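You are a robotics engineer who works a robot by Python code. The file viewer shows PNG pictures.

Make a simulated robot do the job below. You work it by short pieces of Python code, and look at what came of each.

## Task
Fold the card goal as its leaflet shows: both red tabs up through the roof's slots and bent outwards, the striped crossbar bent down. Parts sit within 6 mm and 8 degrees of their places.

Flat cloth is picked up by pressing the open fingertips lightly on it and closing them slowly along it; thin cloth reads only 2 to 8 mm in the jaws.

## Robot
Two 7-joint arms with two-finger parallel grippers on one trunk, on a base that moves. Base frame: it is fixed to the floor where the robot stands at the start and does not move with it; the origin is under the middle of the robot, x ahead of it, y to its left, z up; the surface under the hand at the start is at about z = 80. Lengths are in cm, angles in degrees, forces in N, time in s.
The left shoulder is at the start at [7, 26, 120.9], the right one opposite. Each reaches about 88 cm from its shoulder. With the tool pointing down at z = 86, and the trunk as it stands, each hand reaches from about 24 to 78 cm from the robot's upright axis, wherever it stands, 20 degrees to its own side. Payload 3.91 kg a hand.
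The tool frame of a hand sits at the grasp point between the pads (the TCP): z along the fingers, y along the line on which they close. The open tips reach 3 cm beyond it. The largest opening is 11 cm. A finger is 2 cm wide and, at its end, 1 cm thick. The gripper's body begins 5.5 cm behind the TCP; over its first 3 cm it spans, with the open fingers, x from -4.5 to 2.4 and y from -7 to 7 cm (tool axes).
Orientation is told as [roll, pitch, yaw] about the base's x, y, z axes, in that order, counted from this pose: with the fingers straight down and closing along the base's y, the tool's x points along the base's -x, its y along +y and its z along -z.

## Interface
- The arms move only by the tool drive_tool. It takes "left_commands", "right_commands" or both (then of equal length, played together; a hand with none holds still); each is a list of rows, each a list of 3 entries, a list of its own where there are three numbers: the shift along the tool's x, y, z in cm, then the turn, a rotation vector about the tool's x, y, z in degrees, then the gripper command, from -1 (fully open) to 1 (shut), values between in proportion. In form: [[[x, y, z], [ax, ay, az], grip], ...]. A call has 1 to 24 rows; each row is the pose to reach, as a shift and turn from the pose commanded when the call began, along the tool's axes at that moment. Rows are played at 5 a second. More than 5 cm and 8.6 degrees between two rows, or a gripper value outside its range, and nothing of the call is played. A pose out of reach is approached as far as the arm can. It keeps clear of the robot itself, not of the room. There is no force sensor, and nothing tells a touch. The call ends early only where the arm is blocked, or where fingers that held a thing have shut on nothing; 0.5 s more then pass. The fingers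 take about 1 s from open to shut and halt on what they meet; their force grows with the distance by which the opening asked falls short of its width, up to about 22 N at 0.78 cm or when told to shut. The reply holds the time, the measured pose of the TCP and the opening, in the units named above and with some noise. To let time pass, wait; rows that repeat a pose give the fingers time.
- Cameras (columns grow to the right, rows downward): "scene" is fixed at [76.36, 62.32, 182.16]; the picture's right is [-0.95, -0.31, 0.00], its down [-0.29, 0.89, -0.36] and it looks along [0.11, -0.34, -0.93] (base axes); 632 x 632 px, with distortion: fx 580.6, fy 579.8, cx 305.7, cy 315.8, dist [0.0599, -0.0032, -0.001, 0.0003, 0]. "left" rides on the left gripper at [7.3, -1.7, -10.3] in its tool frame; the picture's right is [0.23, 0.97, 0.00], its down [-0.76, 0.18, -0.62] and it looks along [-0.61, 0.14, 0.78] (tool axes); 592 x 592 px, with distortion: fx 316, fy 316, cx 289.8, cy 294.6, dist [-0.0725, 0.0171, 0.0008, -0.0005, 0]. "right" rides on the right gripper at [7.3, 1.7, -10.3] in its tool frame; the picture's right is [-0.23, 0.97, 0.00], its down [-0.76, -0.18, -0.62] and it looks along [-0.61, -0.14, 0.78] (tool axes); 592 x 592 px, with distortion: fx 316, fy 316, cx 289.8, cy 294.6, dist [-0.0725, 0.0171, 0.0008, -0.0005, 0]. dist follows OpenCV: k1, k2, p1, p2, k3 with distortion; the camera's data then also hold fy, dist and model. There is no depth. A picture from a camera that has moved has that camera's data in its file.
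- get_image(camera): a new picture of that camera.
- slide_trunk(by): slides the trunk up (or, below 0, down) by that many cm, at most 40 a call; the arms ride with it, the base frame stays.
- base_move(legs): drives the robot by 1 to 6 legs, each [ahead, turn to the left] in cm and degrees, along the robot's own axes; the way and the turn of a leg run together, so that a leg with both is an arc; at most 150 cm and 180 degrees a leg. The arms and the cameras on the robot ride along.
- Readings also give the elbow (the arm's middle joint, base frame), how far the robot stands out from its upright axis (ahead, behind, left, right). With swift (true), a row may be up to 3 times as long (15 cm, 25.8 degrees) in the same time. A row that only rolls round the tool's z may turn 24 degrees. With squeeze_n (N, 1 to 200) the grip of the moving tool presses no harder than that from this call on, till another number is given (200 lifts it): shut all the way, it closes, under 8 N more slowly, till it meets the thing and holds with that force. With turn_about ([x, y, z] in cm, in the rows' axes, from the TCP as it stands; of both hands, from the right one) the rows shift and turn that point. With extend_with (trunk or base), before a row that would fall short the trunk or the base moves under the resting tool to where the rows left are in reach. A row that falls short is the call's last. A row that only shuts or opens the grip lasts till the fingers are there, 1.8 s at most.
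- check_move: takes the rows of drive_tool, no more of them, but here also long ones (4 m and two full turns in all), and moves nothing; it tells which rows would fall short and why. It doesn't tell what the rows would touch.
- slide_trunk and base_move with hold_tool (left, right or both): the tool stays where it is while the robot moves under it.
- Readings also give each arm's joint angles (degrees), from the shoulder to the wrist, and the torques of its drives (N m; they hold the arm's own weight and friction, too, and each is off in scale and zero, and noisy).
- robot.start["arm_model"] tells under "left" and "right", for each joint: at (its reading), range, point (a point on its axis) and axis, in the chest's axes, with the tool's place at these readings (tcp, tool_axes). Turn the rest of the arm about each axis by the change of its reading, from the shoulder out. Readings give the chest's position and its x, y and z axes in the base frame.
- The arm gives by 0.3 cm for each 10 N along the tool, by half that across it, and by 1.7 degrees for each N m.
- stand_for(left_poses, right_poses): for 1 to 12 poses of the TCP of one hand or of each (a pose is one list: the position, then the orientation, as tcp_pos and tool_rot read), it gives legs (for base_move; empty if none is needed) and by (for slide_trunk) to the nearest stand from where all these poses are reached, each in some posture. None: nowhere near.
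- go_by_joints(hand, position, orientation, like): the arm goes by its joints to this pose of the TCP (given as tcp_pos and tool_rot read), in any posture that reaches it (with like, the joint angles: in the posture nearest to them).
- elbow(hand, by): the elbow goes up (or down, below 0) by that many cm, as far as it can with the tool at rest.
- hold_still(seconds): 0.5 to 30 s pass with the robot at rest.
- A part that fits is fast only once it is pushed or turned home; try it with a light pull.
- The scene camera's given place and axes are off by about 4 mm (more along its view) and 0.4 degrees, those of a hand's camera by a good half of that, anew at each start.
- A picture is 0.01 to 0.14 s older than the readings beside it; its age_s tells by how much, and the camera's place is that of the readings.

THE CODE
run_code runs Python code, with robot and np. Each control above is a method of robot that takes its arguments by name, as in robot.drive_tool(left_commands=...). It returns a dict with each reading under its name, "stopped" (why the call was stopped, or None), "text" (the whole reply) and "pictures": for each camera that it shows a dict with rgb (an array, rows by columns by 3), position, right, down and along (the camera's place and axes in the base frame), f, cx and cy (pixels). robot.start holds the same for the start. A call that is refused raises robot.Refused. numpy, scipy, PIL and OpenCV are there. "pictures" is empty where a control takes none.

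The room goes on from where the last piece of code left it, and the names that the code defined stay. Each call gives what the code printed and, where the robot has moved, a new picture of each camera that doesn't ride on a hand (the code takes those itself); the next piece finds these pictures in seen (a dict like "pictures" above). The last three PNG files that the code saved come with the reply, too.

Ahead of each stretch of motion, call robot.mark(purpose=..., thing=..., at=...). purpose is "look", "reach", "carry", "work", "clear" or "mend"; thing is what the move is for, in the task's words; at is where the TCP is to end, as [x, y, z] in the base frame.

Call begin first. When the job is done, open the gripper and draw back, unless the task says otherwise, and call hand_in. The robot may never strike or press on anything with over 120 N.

Request:
begin()

```text
The code runs in /workdir/runs/start0.
time: 0.0
left_tcp_pos: [44.31, 42.91, 108.58]
left_tool_rot: [0.0, 0.0, 0.1]
left_width: 11.01
left_joint angles: [-31.9, 131.5, 29.7, 115.0, -65.7, 26.6, 142.9]
left_joint torques: [12.16, 7.51, 5.33, -2.71, 0.13, 0.02, 0.29]
left_elbow: [23.33, 53.32, 141.61]
right_tcp_pos: [52.75, -1.87, 107.19]
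right_tool_rot: [0.0, 0.1, 0.0]
right_width: 11.0
right_joint angles: [133.6, -8.5, -139.4, 92.1, -31.6, 41.2, -166.9]
right_joint torques: [19.38, 4.42, 2.61, -5.12, -0.16, -0.05, -0.04]
right_elbow: [35.5, -18.46, 144.69]
trunk travel left (down, up): [-71.9, 22.1]
robot x, y, heading: [0.26, 0.1, 0.1]
stands out: [57.7, 28.4, 61.8, 32.5]
chest position: [-0.04, 0.07, 120.9]
chest axes: [[1.0, 0.0, -0.0002], [0.0, 1.0, -0.0002], [0.0002, 0.0002, 1.0]]
at 0 s; pictures: scene
```

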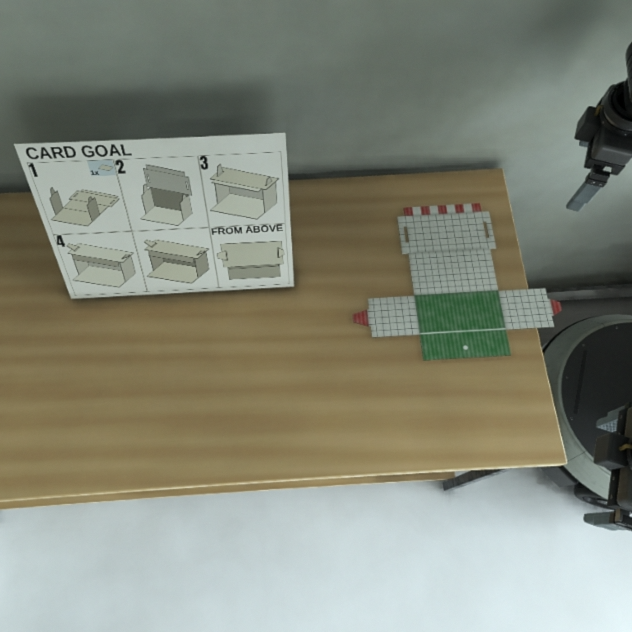

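```python
from PIL import Image
import cv2
print(robot.start.keys())
p=robot.start['pictures']['scene']
print({k:v for k,v in p.items() if k!='rgb'})
im=Image.fromarray(p['rgb'])
im.crop((0,120,310,310)).resize((1550,950),Image.LANCZOS).save('leaf.png')
im.crop((340,180,580,380)).resize((1200,1000),Image.LANCZOS).save('card.png')
L=robot.get_image(camera='left');R=robot.get_image(camera='right')
print(L.keys(),L['text'])
Image.fromarray(np.hstack([L['pictures']['left']['rgb'],R['pictures']['right']['rgb']])).save('hands.png')
print(robot.start['arm_model'])
```

```text
dict_keys(['stopped', 'text', 'time', 'left_tcp_pos', 'left_tool_rot', 'left_width', 'left_joint angles', 'left_joint torques', 'left_elbow', 'right_tcp_pos', 'right_tool_rot', 'right_width', 'right_joint angles', 'right_joint torques', 'right_elbow', 'trunk travel left (down, up)', 'robot x, y, heading', 'stands out', 'chest position', 'chest axes', 'pictures', 'arm_model'])
{'position': array([ 76.36,  62.32, 182.16]), 'right': array([-0.9506, -0.3103,  0.    ]), 'down': array([-0.2898,  0.888 , -0.357 ]), 'along': array([ 0.1108, -0.3394, -0.9341]), 'f': 580.6, 'cx': 305.7, 'cy': 315.8, 'fy': 579.8, 'dist': array([ 0.0599, -0.0032, -0.001 ,  0.0003,  0.    ]), 'model': 'radial', 'age_s': 0.025}
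dict_keys(['stopped', 'text', 'taken', 'pictures']) taken
{'left': {'at': [-31.92, 131.49, 29.71, 115.03, -65.65, 26.65, 142.87], 'range': [[-66.0, 170.0], [-23.0, 147.0], [-147.0, 147.0], [2.0, 144.0], [-84.0, 84.0], [-115.0, 115.0], [-172.0, 172.0]], 'point': [[6.98, 18.75, 0.01], [6.98, 25.99, 0.01], [10.96, 34.49, 6.4], [23.13, 53.31, 20.86], [41.53, 40.73, 13.7], [44.3, 42.83, 6.77], [44.3, 42.83, 1.27]], 'axis': [[0.0, -1.0, -0.0002], [0.8489, 0.0001, -0.5286], [-0.3502, -0.7489, -0.5626], [0.0769, 0.5756, -0.8141], [-0.7122, -0.5397, -0.4488], [-0.6039, 0.797, 0.0001], [-0.0003, -0.0003, 1.0]], 'slides': [False, False, False, False, False, False, False], 'tcp': [44.31, 42.83, -12.23], 'tool_axes': [[-1.0, -0.0004, -0.0003], [-0.0004, 1.0, 0.0003], [0.0003, 0.0003, -1.0]]}, 'right': {'at': [133.6, -8.48, -139.36, 92.12, -31.65, 41.21, -166.87], 'range': [[-66.0, 170.0], [-23.0, 147.0], [-147.0, 147.0], [2.0, 144.0], [-84.0, 84.0], [-115.0, 115.0], [-172.0, 172.0]], 'point': [[6.98, -18.8, 0.0], [6.98, -26.04, 0.0], [15.11, -24.37, 7.75], [35.49, -18.47, 23.91], [47.67, -3.13, 11.09], [52.64, -1.96, 5.26], [52.65, -1.97, -0.24]], 'axis': [[0.0, -1.0, -0.0002], [0.6898, 0.0002, -0.724], [0.7161, 0.1473, 0.6823], [-0.5302, 0.7505, 0.3945], [0.7324, 0.171, 0.659], [-0.2273, 0.9738, -0.0002], [0.0003, -0.0001, -1.0]], 'slides': [False, False, False, False, False, False, False], 'tcp': [52.65, -1.97, -13.74], 'tool_axes': [[-1.0, -0.0002, -0.0003], [-0.0002, 1.0, -0.0001], [0.0003, -0.0001, -1.0]]}}
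at 0 s; pictures: leaf.png, card.png, hands.png
```

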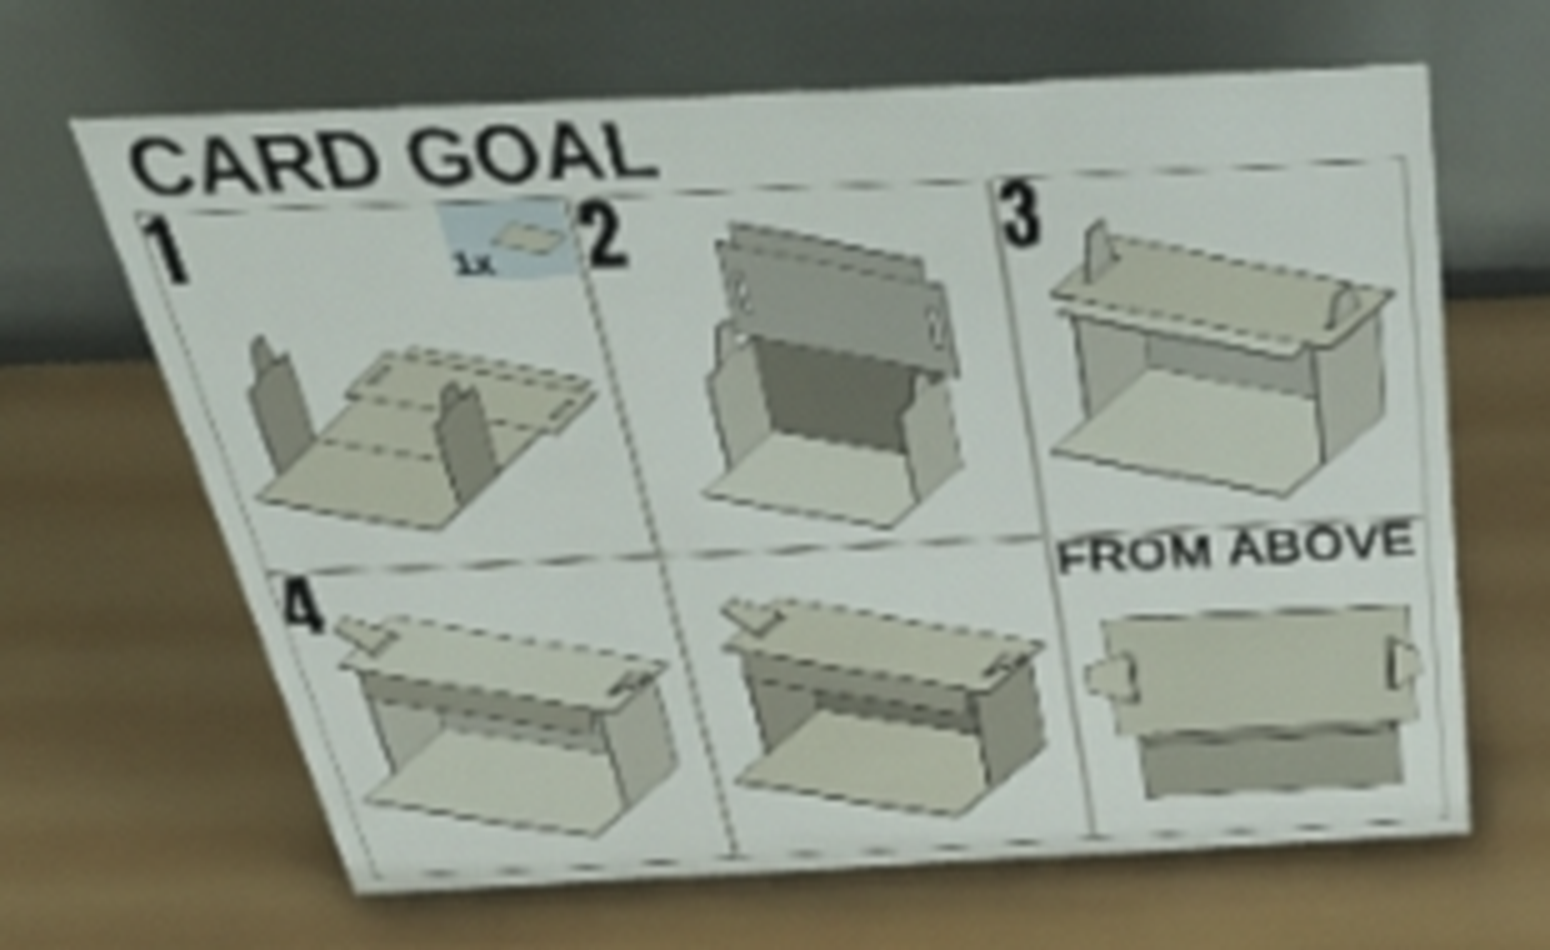

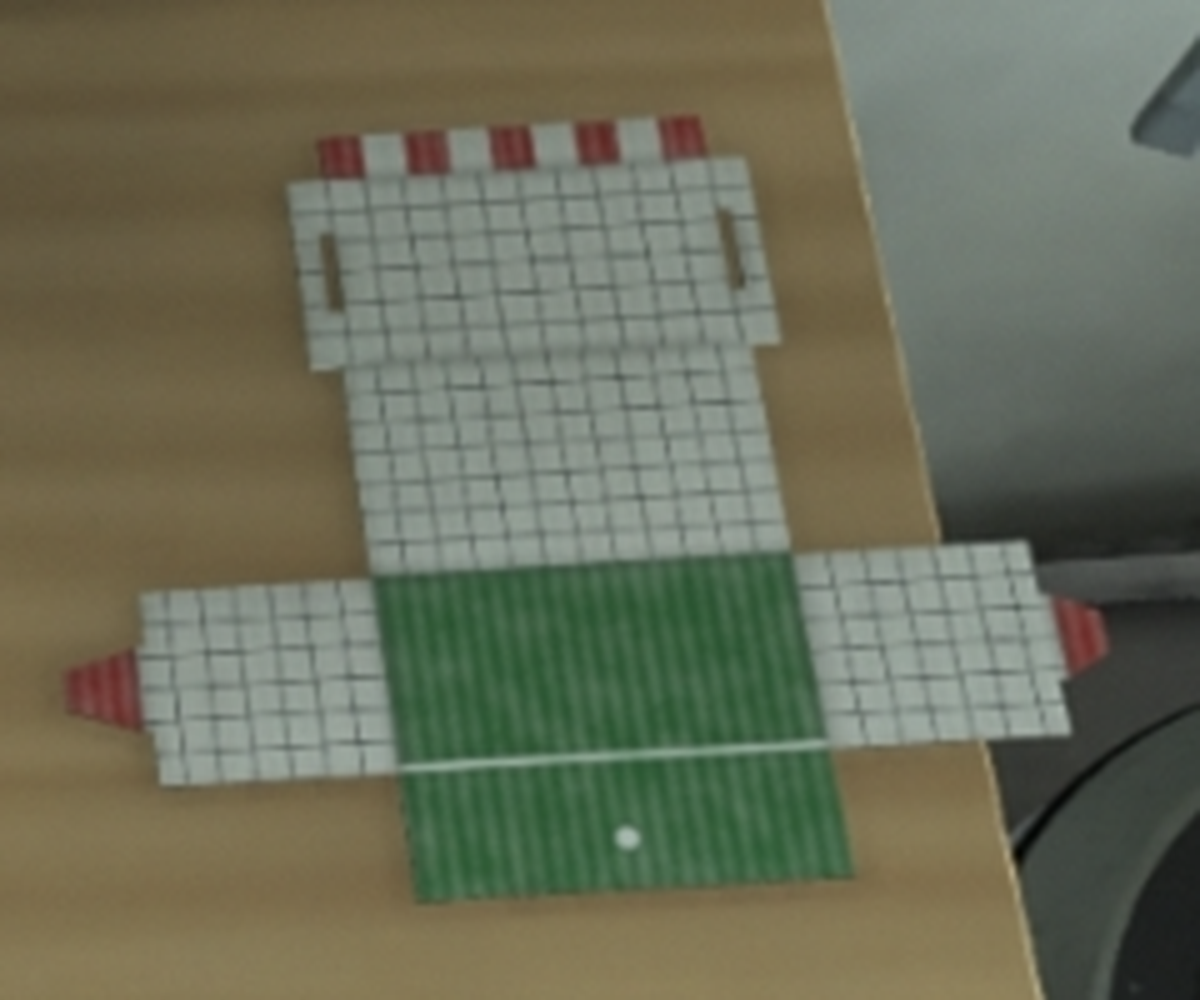

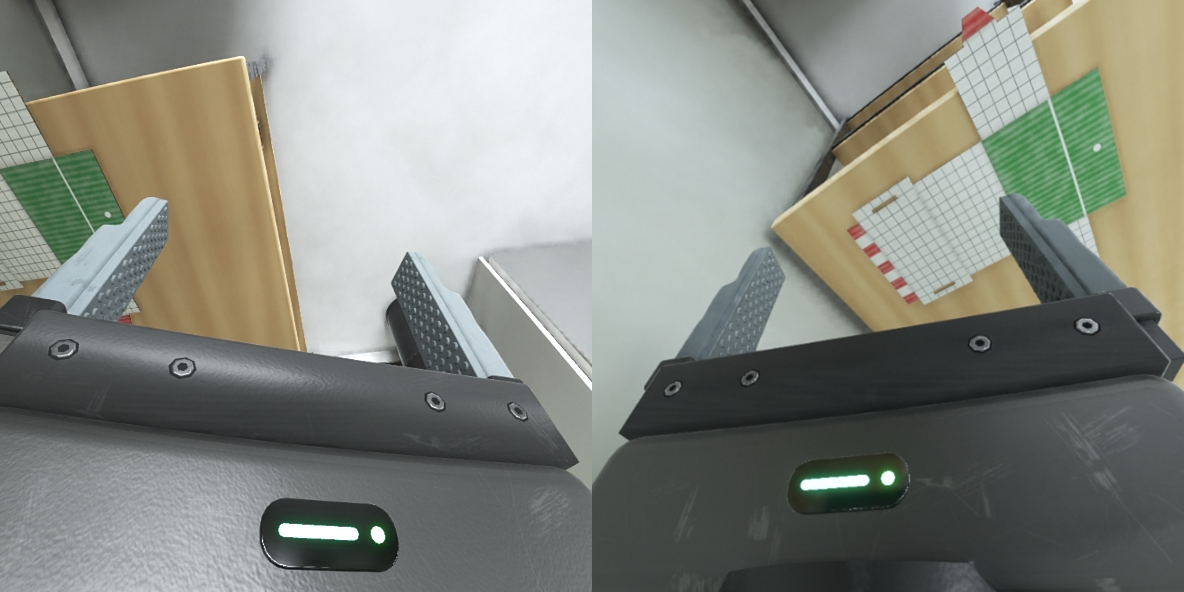

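```python
from scipy.spatial.transform import Rotation as Rot
np.set_printoptions(precision=2,suppress=True,linewidth=150)
def K(p): return np.array([[p['f'],0,p['cx']],[0,p.get('fy',p['f']),p['cy']],[0,0,1.]])
def RC(p): return np.array([p['right'],p['down'],p['along']],float)
def ray(p,uv):
    n=cv2.undistortPoints(np.array([[uv]],float),K(p),np.array(p['dist'],float))[0,0]
    d=RC(p).T@np.array([n[0],n[1],1]);return d/np.linalg.norm(d)
def onz(p,uv,z):
    d=ray(p,uv);o=np.array(p['position']);return o+d*(z-o[2])/d[2]
def proj(p,X):
    X=np.atleast_2d(np.array(X,float));c=(X-p['position'])@RC(p).T
    return cv2.projectPoints(c,np.zeros(3),np.zeros(3),K(p),np.array(p['dist'],float))[0][:,0]
def tri(*obs):
    A=np.zeros((3,3));b=np.zeros(3)
    for p,uv in obs:
        d=ray(p,uv);M=np.eye(3)-np.outer(d,d);A+=M;b+=M@p['position']
    X=np.linalg.solve(A,b)
    return X,[float(np.round(np.linalg.norm(proj(p,X)[0]-uv),1)) for p,uv in obs]
from PIL import ImageDraw
def crop(p,box,s,name,pts=None,step=20,lines=None):
    im=Image.fromarray(p['rgb']).crop(box).resize((int((box[2]-box[0])*s),int((box[3]-box[1])*s)),Image.BICUBIC)
    d=ImageDraw.Draw(im)
    for u in range((box[0]//step+1)*step,box[2],step):
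        x=(u-box[0]+.5)*s;d.line([x,0,x,8],fill='yellow');d.text((x+2,8),str(u),fill='yellow')
    for v in range((box[1]//step+1)*step,box[3],step):
        y=(v-box[1]+.5)*s;d.line([0,y,8,y],fill='yellow');d.text((10,y-5),str(v),fill='yellow')
    f=lambda q:((q[0]-box[0]+.5)*s,(q[1]-box[1]+.5)*s)
    if pts is not None:
        for q in proj(p,pts):
            x,y=f(q);d.ellipse([x-3,y-3,x+3,y+3],outline='cyan')
    if lines is not None:
        for l in lines:
            d.line([f(q) for q in proj(p,l)],fill='magenta',width=1)
    im.save(name)
S0=robot.start['pictures']['scene'];L0=L['pictures']['left'];R0=R['pictures']['right']
for q in (L0,R0): print({k:v for k,v in q.items() if k!='rgb'})
crop(S0,(340,180,580,380),5,'a.png')
crop(R0,(230,0,560,320),4,'b.png')
crop(L0,(0,40,280,350),4,'c.png')
```

```text
{'position': array([ 36.97,  41.18, 118.93]), 'right': array([-0.23,  0.97,  0.  ]), 'down': array([0.76, 0.18, 0.62]), 'along': array([ 0.61,  0.14, -0.78]), 'f': 316.0, 'cx': 289.8, 'cy': 294.6, 'fy': 316.0, 'dist': array([-0.07,  0.02,  0.  , -0.  ,  0.  ]), 'model': 'radial', 'age_s': 0.044}
{'position': array([ 45.42,  -0.21, 117.31]), 'right': array([ 0.23,  0.97, -0.  ]), 'down': array([ 0.76, -0.18,  0.62]), 'along': array([ 0.61, -0.14, -0.78]), 'f': 316.0, 'cx': 289.8, 'cy': 294.6, 'fy': 316.0, 'dist': array([-0.07,  0.02,  0.  , -0.  ,  0.  ]), 'model': 'radial', 'age_s': 0.047}
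at 0 s; pictures: a.png, b.png, c.png
```

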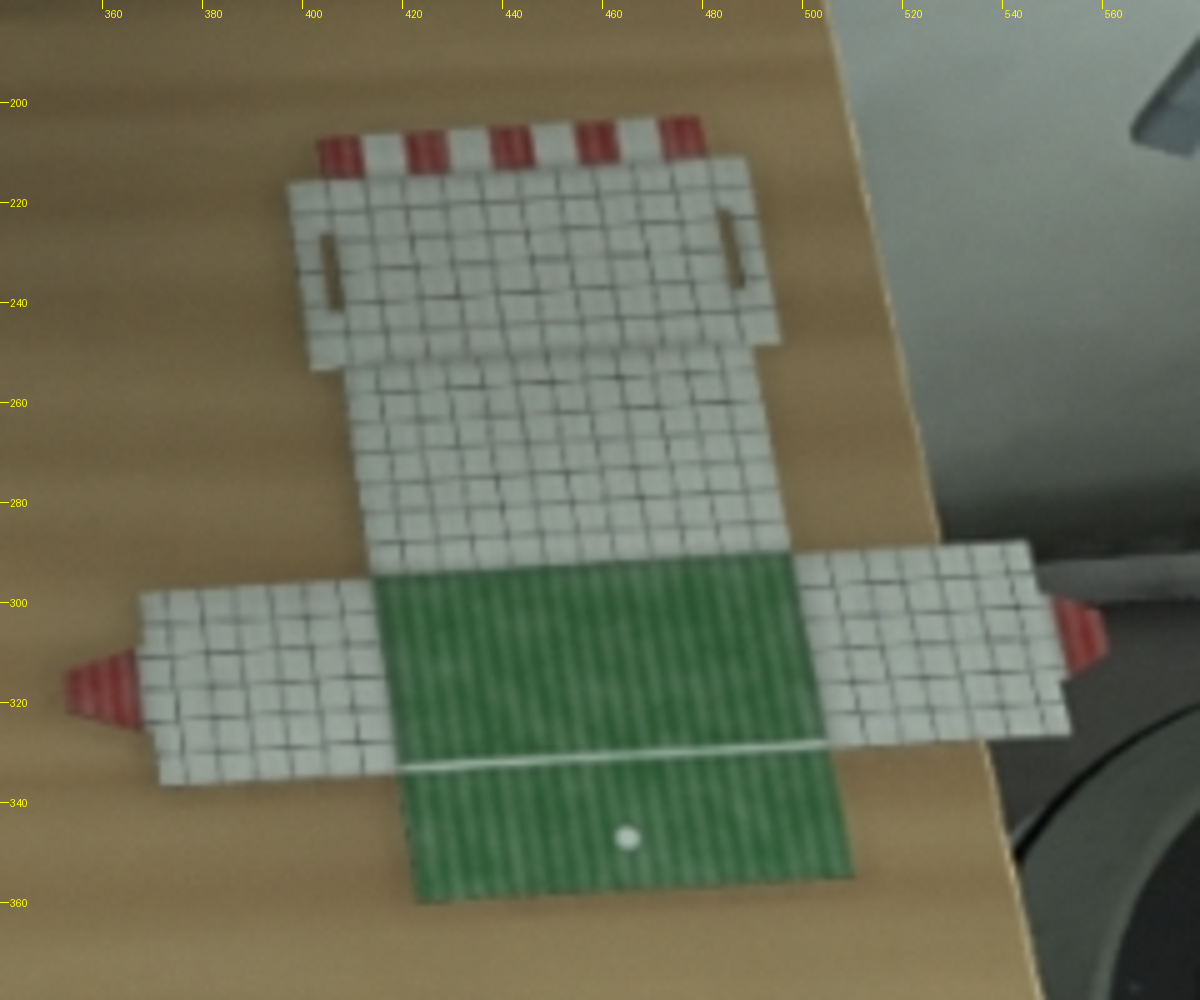

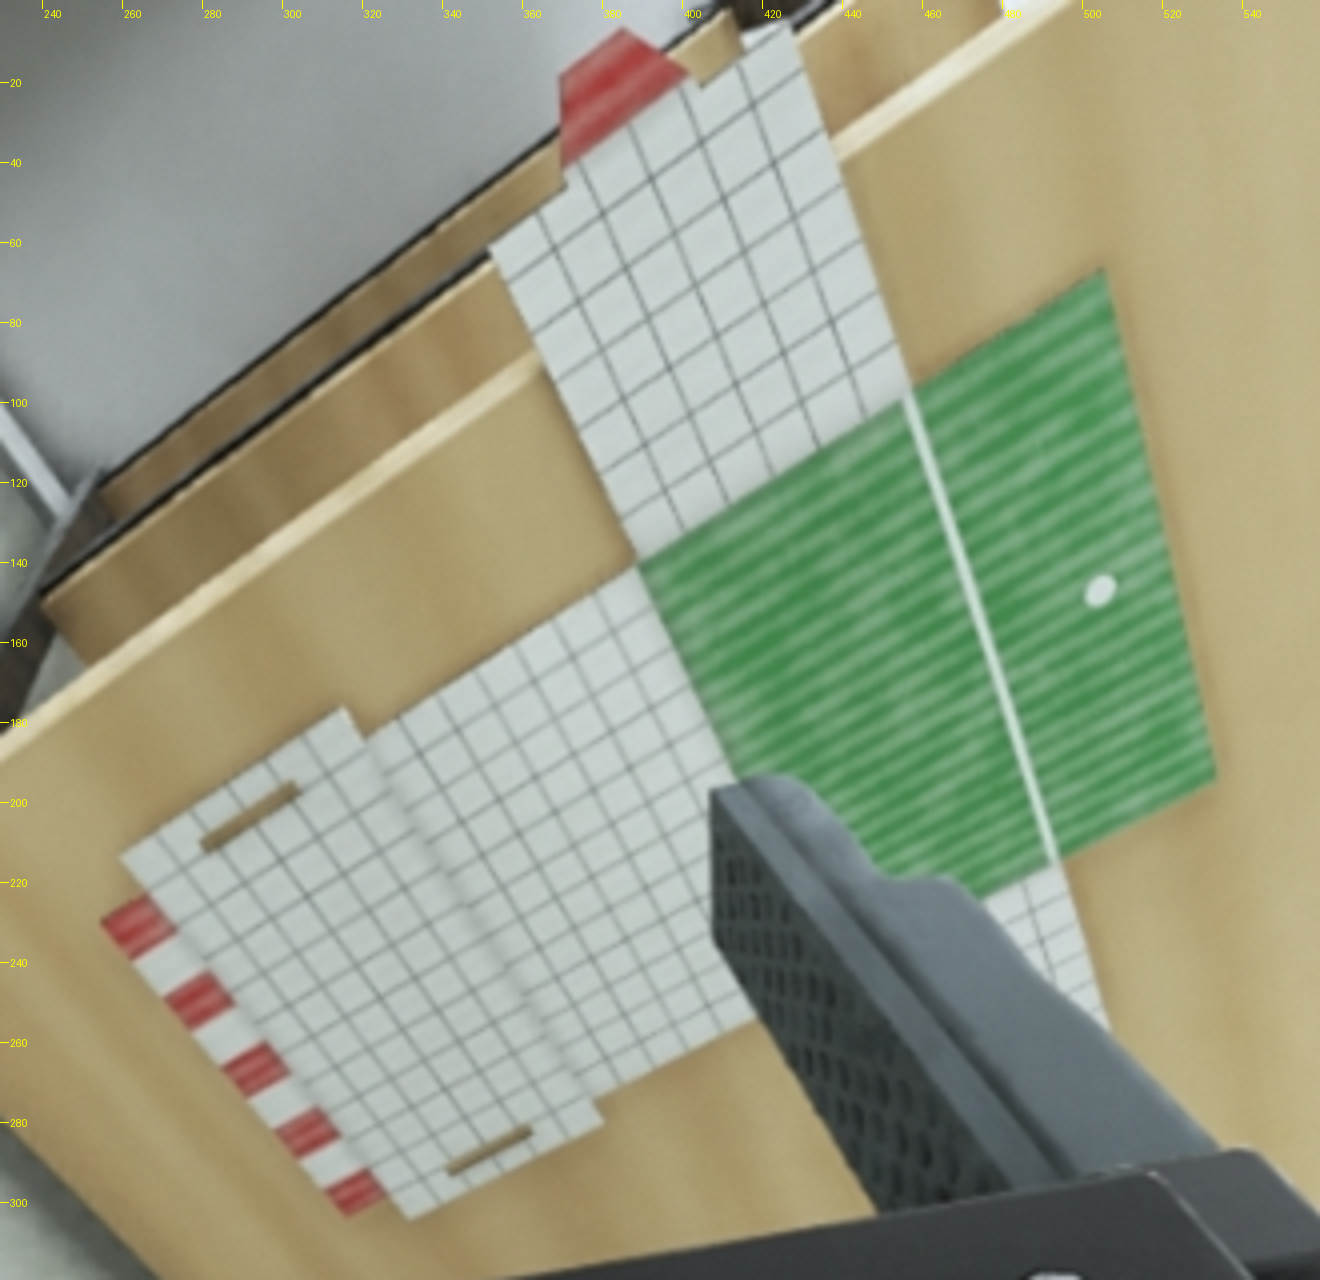

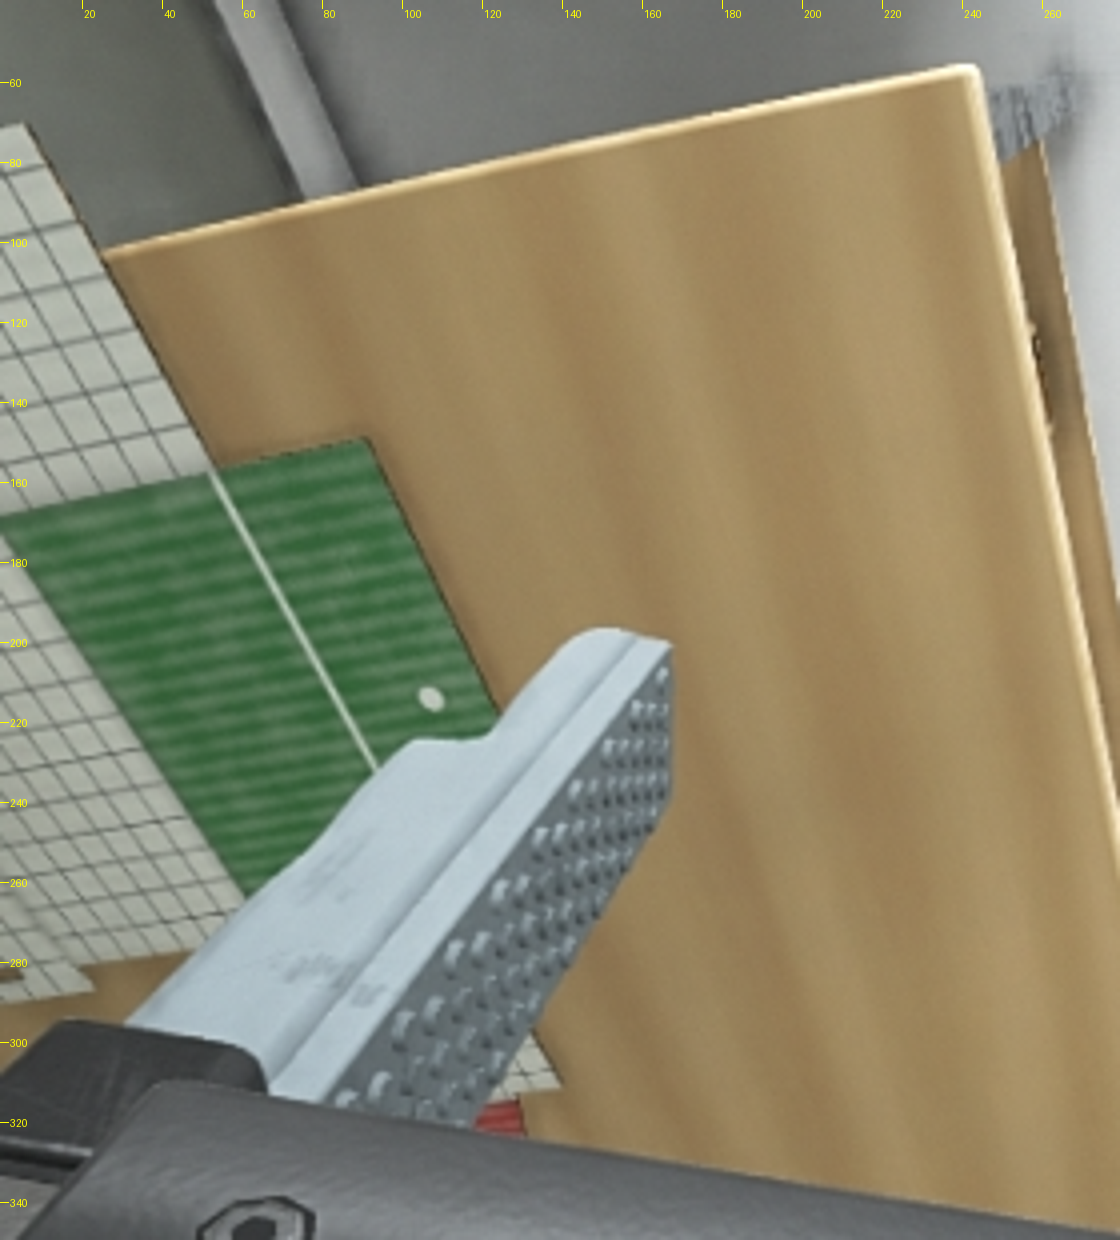

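```python
s_=lambda x,y:(340+x/5-.5,180+y/5-.5)
r_=lambda x,y:(230+x/4-.5,0+y/4-.5)
l_=lambda x,y:(0+x/4-.5,40+y/4-.5)
F={
'floor_front_near':dict(S=s_(855,877),R=r_(1104,267),L=l_(367,436)),
'floor_front_far':dict(S=s_(417,904),R=r_(1217,777)),
'floor_back_near':dict(S=s_(792,551),R=r_(637,566)),
'floor_back_far':dict(S=s_(373,576)),
'spot':dict(S=s_(627,838),R=r_(1100,591),L=l_(431,698)),
'line_near':dict(S=s_(829,743),R=r_(907,396),L=l_(212,472)),
'line_far':dict(S=s_(400,769),R=r_(1054,862)),
'wallN_top_front':dict(S=s_(1072,735),R=r_(787,20),L=l_(25,122)),
'wallN_top_back':dict(S=s_(1028,540),R=r_(488,247)),
'tabN_tip_front':dict(S=s_(1110,650),R=r_(624,28)),
'tabN_tip_back':dict(S=s_(1100,610),R=r_(560,76)),
'tabN_base_front':dict(S=s_(1070,680),R=r_(690,73)),
'tabN_base_back':dict(S=s_(1051,594),R=r_(563,168)),
'wallF_top_front':dict(S=s_(161,786),L=l_(563,1087)),
'wallF_top_back':dict(S=s_(140,594)),
'tabF_tip_front':dict(S=s_(69,713)),
'tabF_tip_back':dict(S=s_(65,672)),
'tabF_base_front':dict(S=s_(142,731),L=l_(519,1099)),
'tabF_base_back':dict(S=s_(134,648)),
'roof_back_near':dict(S=s_(781,343),R=r_(345,706)),
'roof_back_far':dict(S=s_(311,371),R=r_(604,1122),L=l_(95,990)),
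'back_top_near':dict(S=s_(752,346),R=r_(367,738)),
'back_top_far':dict(S=s_(344,370),R=r_(590,1101),L=l_(78,966)),
'roof_front_near':dict(S=s_(745,157),R=r_(119,857)),
'roof_front_far':dict(S=s_(288,184),R=r_(410,1220)),
'bar_tip_near':dict(S=s_(699,115),R=r_(100,921)),
'bar_tip_far':dict(S=s_(317,139),R=r_(348,1217)),
'bar_base_near':dict(S=s_(707,157),R=r_(148,893)),
'bar_base_far':dict(S=s_(322,180),R=r_(388,1196)),
'slotN_front':dict(S=s_(725,208),R=r_(203,848)),
'slotN_back':dict(S=s_(739,289),R=r_(297,787)),
'slotF_front':dict(S=s_(327,234),R=r_(447,1172)),
'slotF_back':dict(S=s_(337,312),R=r_(532,1129)),
}
C=dict(S=S0,R=R0,L=L0)
for k,v in F.items():
    o=[(C[c],uv) for c,uv in v.items()]
    print(k, tri(*o) if len(o)>1 else '', [onz(a,b,80.1)[:2] for a,b in o])
print('table',tri((S0,(566,463)),(L0,l_(975,66))),tri((S0,(501,169)),(R0,(180,222))))
for uv in [(566,463),(501,169),(0,500),(0,194),(71,298),(294,287)]: print(onz(S0,uv,80))
```

```text
floor_front_near (array([50.76, 20.63, 80.09]), [1.7, 1.9, 1.9]) [array([50.65, 20.94]), array([50.86, 20.52]), array([50.83, 20.4 ])]
floor_front_far (array([65.55, 26.66, 79.72]), [1.0, 1.5]) [array([65.45, 26.88]), array([65.5 , 26.31])]
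floor_back_near (array([55.5 ,  8.72, 80.03]), [0.9, 1.7]) [array([55.38,  8.85]), array([55.63,  8.61])]
floor_back_far  [array([70.18, 14.74])]
spot (array([58.91, 21.73, 80.2 ]), [1.9, 1.3, 2.0]) [array([58.78, 22.03]), array([58.96, 21.65]), array([59.14, 21.42])]
line_near (array([52.7 , 15.86, 80.27]), [1.8, 1.9, 1.8]) [array([52.54, 16.09]), array([52.83, 15.8 ]), array([52.86, 15.51])]
line_far (array([67.42, 21.78, 79.83]), [1.0, 1.5]) [array([67.31, 22.  ]), array([67.43, 21.54])]
wallN_top_front (array([44.34, 12.75, 80.18]), [1.9, 2.6, 2.6]) [array([44.19, 13.04]), array([44.46, 12.65]), array([44.4 , 12.42])]
wallN_top_back (array([47.21,  5.57, 80.02]), [1.0, 2.3]) [array([47.07,  5.69]), array([47.38,  5.48])]
tabN_tip_front (array([43.63,  9.12, 80.01]), [1.4, 3.3]) [array([43.44,  9.23]), array([43.84,  9.02])]
tabN_tip_back (array([44.21,  7.62, 80.  ]), [1.2, 2.9]) [array([44.05,  7.73]), array([44.41,  7.52])]
tabN_base_front (array([44.75, 10.64, 79.76]), [1.4, 3.4]) [array([44.62, 10.88]), array([44.97, 10.45])]
tabN_base_back (array([46.01,  7.51, 79.99]), [1.0, 2.3]) [array([45.88,  7.64]), array([46.17,  7.42])]
wallF_top_front (array([75.53, 25.3 , 80.59]), [1.4, 1.6]) [array([75.54, 25.39]), array([76.1 , 24.82])]
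wallF_top_back  [array([78.4, 18.2])]
tabF_tip_front  [array([79.6 , 23.67])]
tabF_tip_back  [array([80.21, 22.14])]
tabF_base_front (array([76.78, 23.38, 80.47]), [1.4, 1.7]) [array([76.8 , 23.52]), array([77.24, 22.92])]
tabF_base_back  [array([78.01, 20.4 ])]
roof_back_near (array([57.64,  0.09, 80.01]), [0.7, 1.1]) [array([57.57,  0.25]), array([57.71,  0.02])]
roof_back_far (array([74.67,  6.69, 80.24]), [1.9, 1.2, 2.4]) [array([74.65,  7.03]), array([74.63,  6.56]), array([75.16,  6.14])]
back_top_near (array([58.69,  0.57, 80.04]), [0.7, 1.2]) [array([58.61,  0.72]), array([58.79,  0.48])]
back_top_far (array([73.52,  6.28, 80.27]), [1.9, 1.4, 2.0]) [array([73.44,  6.59]), array([73.57,  6.11]), array([74.02,  5.79])]
roof_front_near (array([60.69, -7.67, 80.06]), [0.6, 0.9]) [array([60.64, -7.53]), array([60.77, -7.75])]
roof_front_far (array([77.73, -0.99, 79.94]), [0.5, 0.6]) [array([77.68, -0.79]), array([77.67, -1.05])]
bar_tip_near (array([62.79, -8.99, 79.99]), [0.2, 0.2]) [array([62.79, -8.89]), array([62.76, -8.98])]
bar_tip_far (array([77.13, -3.35, 79.87]), [0.3, 0.3]) [array([77.1 , -3.15]), array([76.98, -3.37])]
bar_base_near (array([62.11, -7.14, 80.1 ]), [0.4, 0.5]) [array([62.07, -7.08]), array([62.16, -7.2 ])]
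bar_base_far (array([76.47, -1.65, 79.8 ]), [0.4, 0.5]) [array([76.43, -1.38]), array([76.29, -1.7 ])]
slotN_front (array([60.97, -5.03, 80.19]), [0.5, 0.7]) [array([60.9 , -5.01]), array([61.08, -5.11])]
slotN_back (array([59.7 , -1.75, 80.06]), [0.8, 1.2]) [array([59.61, -1.6 ]), array([59.8 , -1.85])]
slotF_front (array([75.67,  0.73, 79.94]), [0.6, 0.7]) [array([75.61,  0.94]), array([75.65,  0.65])]
slotF_back (array([74.4 ,  4.03, 79.94]), [0.5, 0.6]) [array([74.34,  4.2 ]), array([74.36,  3.95])]
table (array([38.19, 36.78, 79.69]), [0.7, 1.0]) (array([ 60.04, -18.79,  78.84]), [0.9, 1.4])
[38.27 36.96 80.  ]
[ 60.29 -18.09  80.  ]
[126.3   71.85  80.  ]
[154.96  19.36  80.  ]
[131.72  35.55  80.  ]
[92.45 20.26 80.  ]
at 0 s; pictures: none, as the robot has not moved
```

```python
ang=np.radians(21.8);O=np.array([62.88,11.65,80.0])
U=np.array([np.cos(ang),np.sin(ang),0]);V=np.array([-np.sin(ang),np.cos(ang),0]);Z=np.array([0,0,1.])
RB=np.array([U,V,Z]).T
toC=lambda X:(np.array(X,float)-O)@RB
toB=lambda c:np.array(c,float)@RB.T+O
for k,v in F.items():
    print(k,[toC(onz(C[c],uv,80.1))[:2] for c,uv in v.items()])
print('table',[toC(onz(S0,uv,80)) for uv in [(566,463),(501,169),(0,500),(0,194)]])
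print('table edge R',[toC(onz(R0,r_(*uv),80)) for uv in [(0,738),(535,350),(832,140),(1040,0)]])
print('baseboard',[toC(onz(S0,uv,0)) for uv in [(560,301),(630,298)]],[toC(onz(L0,uv,0)) for uv in [(88,85),(65,40)]],[toC(onz(R0,uv,0)) for uv in [(248,120),(160,0)]])
print('robot',toC([0,0,0]))
print('bed',[toC(onz(L0,uv,45)) for uv in [(478,260),(590,390)]])
# average scene pics
acc=np.mean([robot.get_image(camera='scene')['pictures']['scene']['rgb'].astype(float) for i in range(8)],0)
Sa=dict(S0);Sa['rgb']=acc.round().astype(np.uint8)
Sb=dict(S0);Sb['rgb']=np.clip((acc/255)**.6*255,0,255).astype(np.uint8)
crop(Sb,(430,20,632,560),2.5,'a.png')
src=np.float32([[14,143.5],[285.5,132.5],[294,286.5],[71,298.5]]);dst=np.float32([[0,0],[1600,0],[1600,1100],[0,1100]])
Hl=cv2.getPerspectiveTransform(src,dst)
w=cv2.warpPerspective(acc.astype(np.float32),Hl,(1600,1100),flags=cv2.INTER_LANCZOS4)
Image.fromarray(np.clip((w-70)*2.1,0,255).astype(np.uint8)).save('b.png')
```

```text
floor_front_near [array([-7.91, 13.16]), array([-7.87, 12.7 ]), array([-7.94, 12.6 ])]
floor_front_far [array([ 8.05, 13.19]), array([ 7.88, 12.64])]
floor_back_near [array([-8.01,  0.19]), array([-7.86, -0.13])]
floor_back_far [array([7.93, 0.16])]
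spot [array([ 0.05, 11.16]), array([ 0.07, 10.74]), array([ 0.16, 10.45])]
line_near [array([-7.95,  7.97]), array([-7.79,  7.58]), array([-7.87,  7.3 ])]
line_far [array([7.95, 7.96]), array([7.9, 7.5])]
wallN_top_front [array([-16.84,   8.23]), array([-16.73,   7.77]), array([-16.87,   7.57])]
wallN_top_back [array([-16.89,   0.34]), array([-16.69,   0.03])]
tabN_tip_front [array([-18.95,   4.98]), array([-18.65,   4.62])]
tabN_tip_back [array([-18.94,   3.36]), array([-18.69,   3.02])]
tabN_base_front [array([-17.23,   6.07]), array([-17.07,   5.54])]
tabN_base_back [array([-17.28,   2.59]), array([-17.09,   2.28])]
wallF_top_front [array([16.86,  8.06]), array([17.17,  7.32])]
wallF_top_back [array([16.84,  0.32])]
tabF_tip_front [array([19.99,  4.96])]
tabF_tip_back [array([19.98,  3.3 ])]
tabF_base_front [array([17.34,  5.85]), array([17.52,  5.13])]
tabF_base_back [array([17.29,  2.5 ])]
roof_back_near [array([-9.17, -8.62]), array([-9.12, -8.88])]
roof_back_far [array([ 9.21, -8.66]), array([ 9.02, -9.09]), array([ 9.36, -9.68])]
back_top_near [array([-8.03, -8.56]), array([-7.95, -8.85])]
back_top_far [array([ 7.92, -8.62]), array([ 7.87, -9.11]), array([ 8.16, -9.57])]
roof_front_near [array([ -9.21, -16.98]), array([ -9.17, -17.23])]
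roof_front_far [array([  9.12, -17.04]), array([  9.02, -17.29])]
bar_tip_near [array([ -7.71, -19.04]), array([ -7.77, -19.11])]
bar_tip_far [array([  7.71, -19.02]), array([  7.51, -19.18])]
bar_base_near [array([ -7.71, -17.09]), array([ -7.66, -17.23])]
bar_base_far [array([  7.74, -17.13]), array([  7.5 , -17.37])]
slotN_front [array([ -8.03, -14.73]), array([ -7.9 , -14.89])]
slotN_back [array([ -7.96, -11.09]), array([ -7.87, -11.39])]
slotF_front [array([  7.84, -14.67]), array([  7.77, -14.96])]
slotF_back [array([  7.88, -11.17]), array([  7.8 , -11.41])]
table [array([-13.45,  32.64,   0.  ]), array([-13.45, -26.65,   0.  ]), array([81.25, 32.34, -0.  ]), array([ 88.36, -27.03,   0.  ])]
table edge R [array([-14.18, -17.81,   0.  ]), array([-14.06,  -0.04,   0.  ]), array([-14.04,   7.87,   0.  ]), array([-13.88,  12.74,   0.  ])]
baseboard [array([-58.6 , -27.17, -80.  ]), array([-81.56, -26.71, -80.  ])] [array([-15.89, -28.81, -80.  ]), array([-28.18, -29.77, -80.  ])] [array([-13.37, -26.74, -80.  ]), array([-52.3 , -27.15, -80.  ])]
robot [-62.71  12.53 -80.  ]
bed [array([ 40.8 ,  82.67, -35.  ]), array([116.13, 147.6 , -35.  ])]
at 0 s; pictures: a.png, b.png
```

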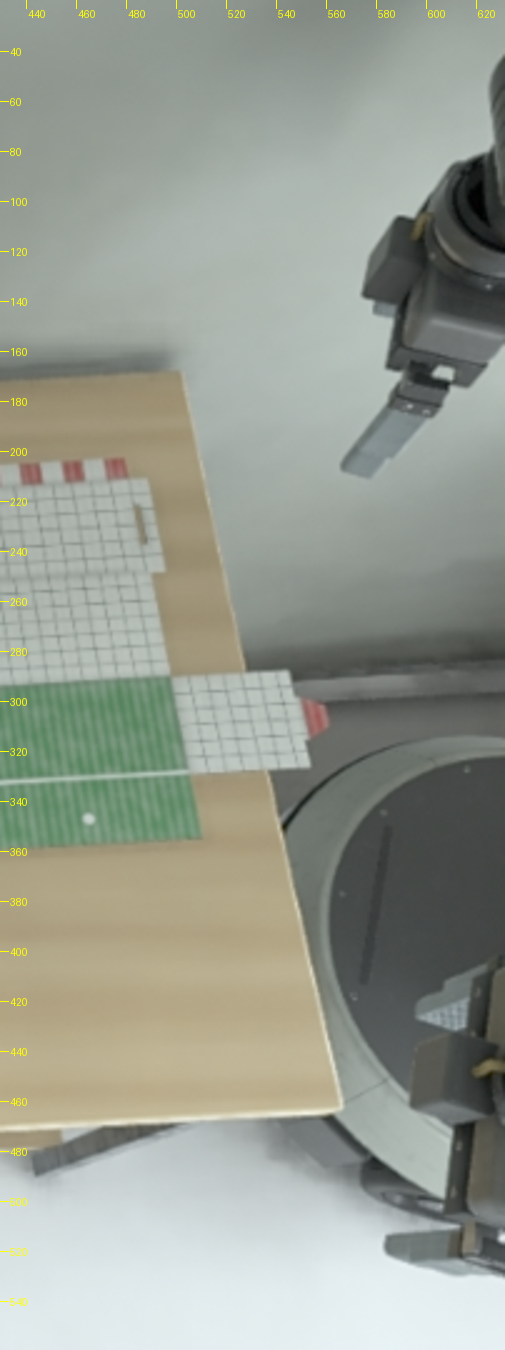

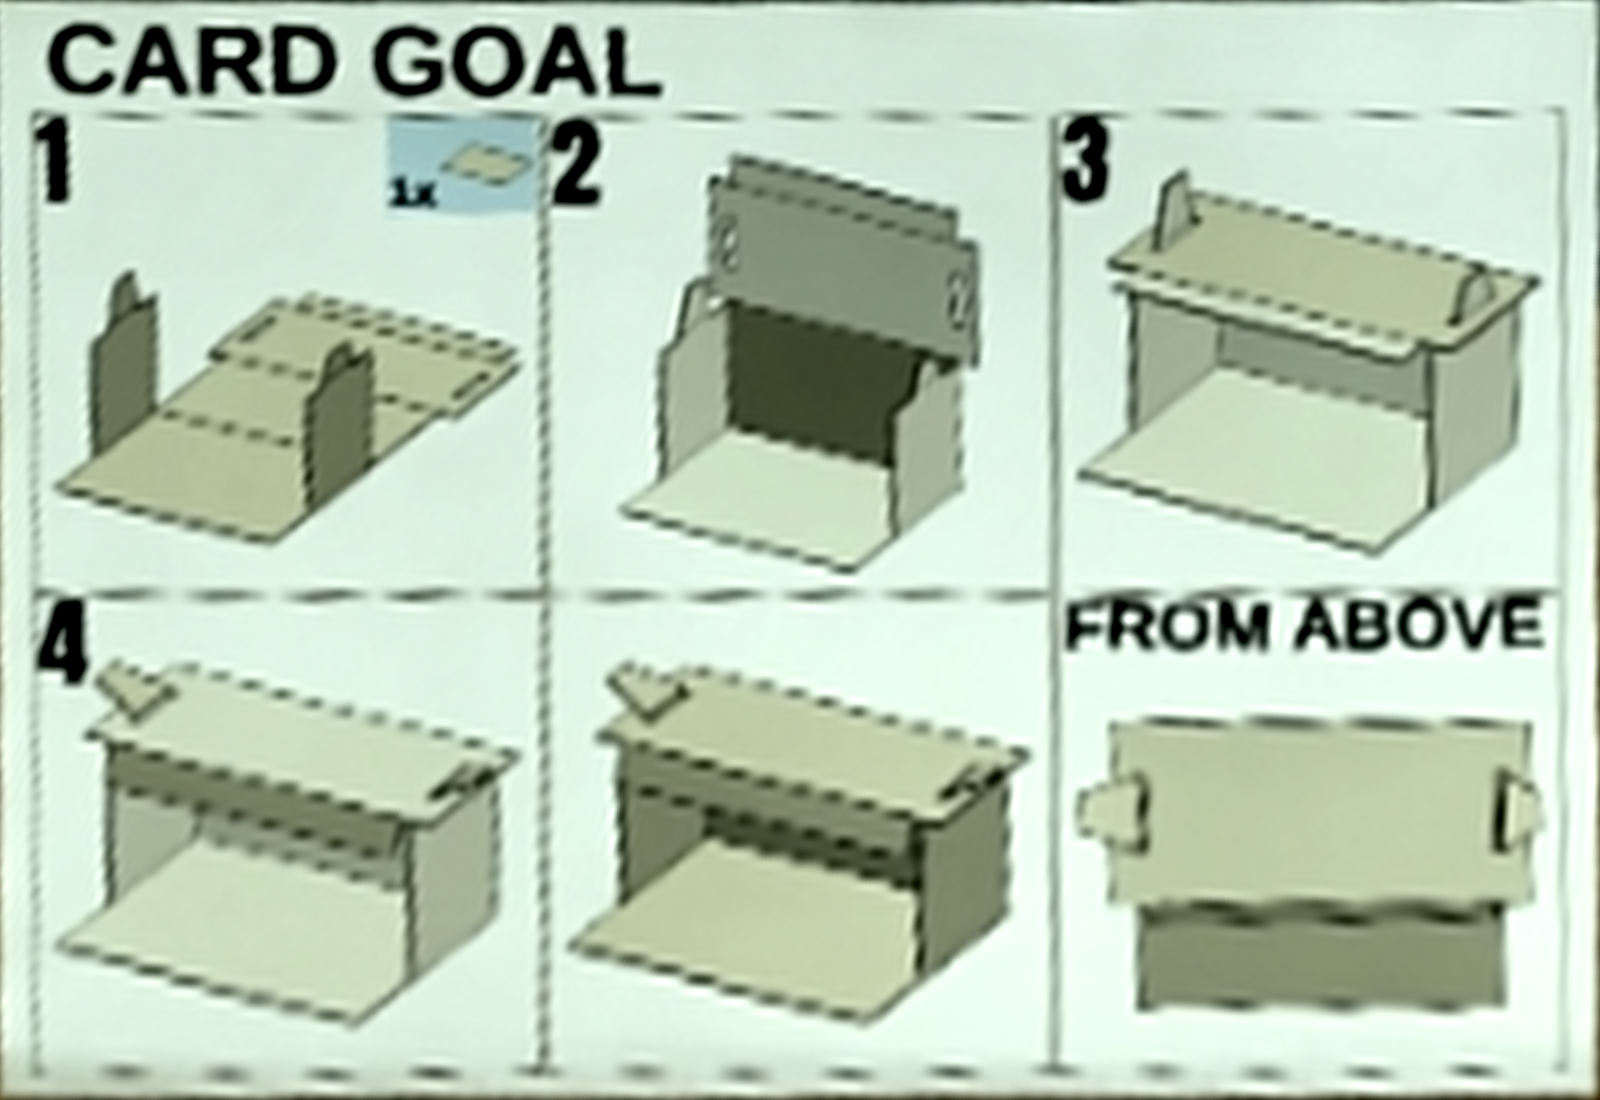

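```python
from scipy.optimize import least_squares
AM=robot.start['arm_model']
def fk(h,q):
    m=AM[h];Rm=np.eye(3);t=np.zeros(3);pts=[]
    for i in range(7):
        a=np.array(m['axis'][i]);p=np.array(m['point'][i]);pts.append(Rm@p+t)
        Ri=Rot.from_rotvec(a/np.linalg.norm(a)*np.radians(q[i]-m['at'][i])).as_matrix()
        t=Rm@(p-Ri@p)+t;Rm=Rm@Ri
    return Rm@np.array(m['tcp'])+t,Rm@np.array(m['tool_axes']).T,np.array(pts)
Rx=lambda a:Rot.from_euler('x',a,degrees=True).as_matrix()
Ry=lambda a:Rot.from_euler('y',a,degrees=True).as_matrix()
Rz=lambda a:Rot.from_euler('z',a,degrees=True).as_matrix()
D0=np.diag([-1.,1,-1])
def rpy2R(r): return Rot.from_euler('xyz',r,degrees=True).as_matrix()@D0
def R2rpy(Rm): return Rot.from_matrix(Rm@D0).as_euler('xyz',degrees=True)
def ik(h,p,Rm,q0,w=.002):
    rg=np.array(AM[h]['range']);q0=np.clip(q0,rg[:,0]+2.1,rg[:,1]-2.1)
    def f(q):
        a,b,_=fk(h,q);return np.r_[a-p,20*Rot.from_matrix(b@Rm.T).as_rotvec(),w*(q-q0)]
    s=least_squares(f,q0,bounds=(rg[:,0]+2,rg[:,1]-2),max_nfev=40);return s.x,np.linalg.norm(s.fun[:6])
def sim(h,stand,poses,q,n=4,cz=40.9):
    Rs=Rz(stand[2]);c=np.array([stand[0],stand[1],cz])
    for nm,tip,Rm in poses:
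        p=Rs.T@(np.array(tip)-3*Rm[:,2]-c);Rt=Rs.T@Rm
        p0,R0_,_=fk(h,q);rv=Rot.from_matrix(Rt@R0_.T).as_rotvec()
        for k in range(1,n+1):
            q,e=ik(h,p0+(p-p0)*k/n,Rot.from_rotvec(rv*k/n).as_matrix()@R0_,q)
        pts=fk(h,q)[2]@Rs.T+c
        print(' ',h,nm,'err %.1f'%e,q.round(0),'elbow',pts[3].round(0))
RV=Rz(180)@D0
rp=[('mid',(-12,0,18),Rz(-90)@D0),('nw',(-15.5,3.9,-.5),RV),('nwup',(-6,3.9,7),RV),('fw',(15,3.9,0),RV),('fwup',(6,3.9,7),RV),('ear',(-9.3,-13,0),RV),('earup',(-9.3,-10.6,7.5),Rx(-35)@RV),('under',(-7,-14,3),Ry(-50)@RV),('push',(-4,-1.2,14),Ry(-50)@RV),('press',(-4,5,9.2),Ry(-50)@RV)]
LH=Rx(-40)@Rz(-90)@D0
lp=[('hold',(0,11.3,0),LH),('tab',(10,4,9.5),LH),('bar',(0,8,7.5),Rx(-55)@Rz(-90)@D0)]
for st in [(-62.7,12.5,-21.8),(-50,12,0),(-50,18,0),(-50,15,15)]:
    print(st);sim('right',st,rp,np.array(AM['right']['at']));sim('left',st,lp,np.array(AM['left']['at']))
r=robot.check_move(right_commands=[[[0,5,5],[0,0,90],-1]]);print(r)
```

```text
(-62.7, 12.5, -21.8)
  right mid err 0.0 [ 119.  -17. -126.   78.  -50.   36. -103.] elbow [-31. -14.  57.]
  right nw err 0.0 [  90.  -19. -119.   71.  -62.    9.  -20.] elbow [-28. -13.  39.]
  right nwup err 2.2 [  89.  -21. -101.   46.  -77.    6.  -44.] elbow [-28. -12.  40.]
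  right fw err 14.7 [  84.  -21. -128.   31.  -34.   19.  -40.] elbow [-28. -12.  35.]
  right fwup err 8.5 [  92.  -21. -120.   40.  -51.   21.  -40.] elbow [-28. -12.  41.]
  right ear err 0.0 [  91.   -5. -124.   61.  -59.   17.  -41.] elbow [-29. -23.  40.]
  right earup err 3.3 [  97.  -21. -125.   62.  -82.    5.  -31.] elbow [-28. -12.  43.]
  right under err 0.0 [  92.   10. -134.  102.  -18.  -50.  -38.] elbow [-33. -33.  40.]
  right push err 0.0 [ 100.   -6. -116.   98.  -53.  -43.  -11.] elbow [-29. -22.  46.]
  right press err 0.0 [  94.  -16. -118.   89.  -54.  -45.  -10.] elbow [-28. -16.  42.]
  left hold err 9.3 [-64. 145.  14. 108.   8.   5.  87.] elbow [-11.  43.  52.]
  left tab err 9.4 [-64. 145.  29.  94.  -1.  14.  92.] elbow [-11.  42.  52.]
  left bar err 6.4 [-64. 145.  14. 106.  20.   7.  90.] elbow [-11.  43.  52.]
(-50, 12, 0)
  right mid err 0.0 [ 133.    7. -133.  132.  -37.   12.  -66.] elbow [-14. -16.  65.]
  right nw err 0.0 [ 103.   -7. -139.  124.  -39.  -13.   28.] elbow [-6. -8. 47.]
  right nwup err 0.0 [ 114.   -0. -137.  114.  -38.    6.   16.] elbow [ -8. -12.  54.]
  right fw err 0.0 [  93.   -9. -145.   49.  -44.   35.  -18.] elbow [-6. -6. 40.]
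  right fwup err 0.0 [ 107.    1. -134.   86.  -48.   20.   -4.] elbow [ -6. -12.  50.]
  right ear err 0.0 [ 104.   25. -144.  123.  -42.  -12.   -4.] elbow [ -9. -29.  47.]
  right earup err 0.0 [ 110.   -8. -141.  118.  -66.   11.   22.] elbow [-7. -7. 52.]
  right under err 0.0 [  87.   33. -145.  139.  -29.  -92.  -17.] elbow [-11. -33.  37.]
  right push err 0.3 [  40.   28.  -70.  142.    1. -113. -109.] elbow [-20. -29.  15.]
  right press err 0.0 [  42.   21.  -78.  132.  -10. -111.  -92.] elbow [-18. -25.  14.]
  left hold err 18.9 [-64. 145.  32. 124.  -2.   1.  78.] elbow [-13.  58.  53.]
  left tab err 21.0 [-64. 145.  46. 116.  -7.   5.  85.] elbow [-13.  58.  53.]
  left bar err 16.2 [-64. 145.  36. 124.   3.   3.  82.] elbow [-13.  58.  53.]
(-50, 18, 0)
  right mid err 0.0 [ 135.   14. -140.  136.  -36.    9.  -73.] elbow [-15. -15.  66.]
  right nw err 0.0 [ 104.    1. -145.  129.  -36.  -18.   21.] elbow [-6. -7. 48.]
  right nwup err 0.0 [ 116.    6. -143.  118.  -36.    3.   11.] elbow [ -8. -10.  55.]
  right fw err 0.0 [  95.   -2. -145.   56.  -42.   32.  -20.] elbow [-5. -5. 42.]
  right fwup err 0.0 [ 109.    8. -137.   91.  -45.   18.   -8.] elbow [ -7. -11.  51.]
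  right ear err 0.0 [ 105.   36. -145.  122.  -44.  -11.  -15.] elbow [-12. -29.  47.]
  right earup err 0.0 [ 109.    1. -143.  122.  -68.    5.   19.] elbow [-6. -7. 51.]
  right under err 0.0 [  86.   35. -145.  139.  -71.  -92.   23.] elbow [-11. -28.  36.]
  right push err 2.4 [  27.   32.  -51.  142.    0. -106. -123.] elbow [-26. -26.  12.]
  right press err 0.0 [  29.   27.  -60.  138.  -20. -105.  -98.] elbow [-25. -23.  11.]
  left hold err 23.0 [-64. 145.  36. 126.  -3.  -1.  81.] elbow [-13.  64.  53.]
  left tab err 25.5 [-64. 145.  49. 118.  -7.   3.  87.] elbow [-13.  64.  53.]
  left bar err 20.5 [-64. 145.  41. 125.   2.   1.  84.] elbow [-13.  64.  53.]
(-50, 15, 15)
  right mid err 2.4 [ 137.   24. -145.  142.  -39.   11.  -65.] elbow [ -8. -15.  65.]
  right nw err 0.0 [ 100.   10. -145.  138.  -42.  -28.   35.] elbow [ 1. -4. 45.]
  right nwup err 0.0 [ 116.   21. -143.  130.  -42.   -6.   21.] elbow [ -1. -11.  54.]
  right fw err 0.0 [ 101.   18. -145.   79.  -40.   19.  -11.] elbow [ 1. -9. 45.]
  right fwup err 0.0 [ 113.   24. -142.  106.  -45.   10.    2.] elbow [ -1. -13.  52.]
  right ear err 0.0 [ 104.   55. -145.  134.  -51.  -22.   -9.] elbow [ -7. -32.  44.]
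  right earup err 0.0 [ 107.   13. -143.  135.  -71.    1.   35.] elbow [ 0. -6. 49.]
  right under err 1.9 [  75.   51. -145.  142.  -55. -107.   10.] elbow [ -6. -30.  32.]
  right push err 7.1 [  40.   46.  -75.  142.    1. -113.  -92.] elbow [-12. -27.  20.]
  right press err 2.1 [  70.   35. -122.  142.   17. -113.  -70.] elbow [ -2. -19.  28.]
  left hold err 30.3 [-64. 145.  42. 128.  -5.   2.  74.] elbow [-26.  69.  53.]
  left tab err 34.6 [-64. 145.  54. 123.  -7.   4.  81.] elbow [-26.  69.  53.]
  left bar err 28.1 [-64. 145.  47. 128.  -1.   4.  79.] elbow [-26.  69.  53.]
{'stopped': None, 'text': 'every row is in reach', 'every row is in reach': '', 'pictures': {}}
at 0 s; pictures: scene
```

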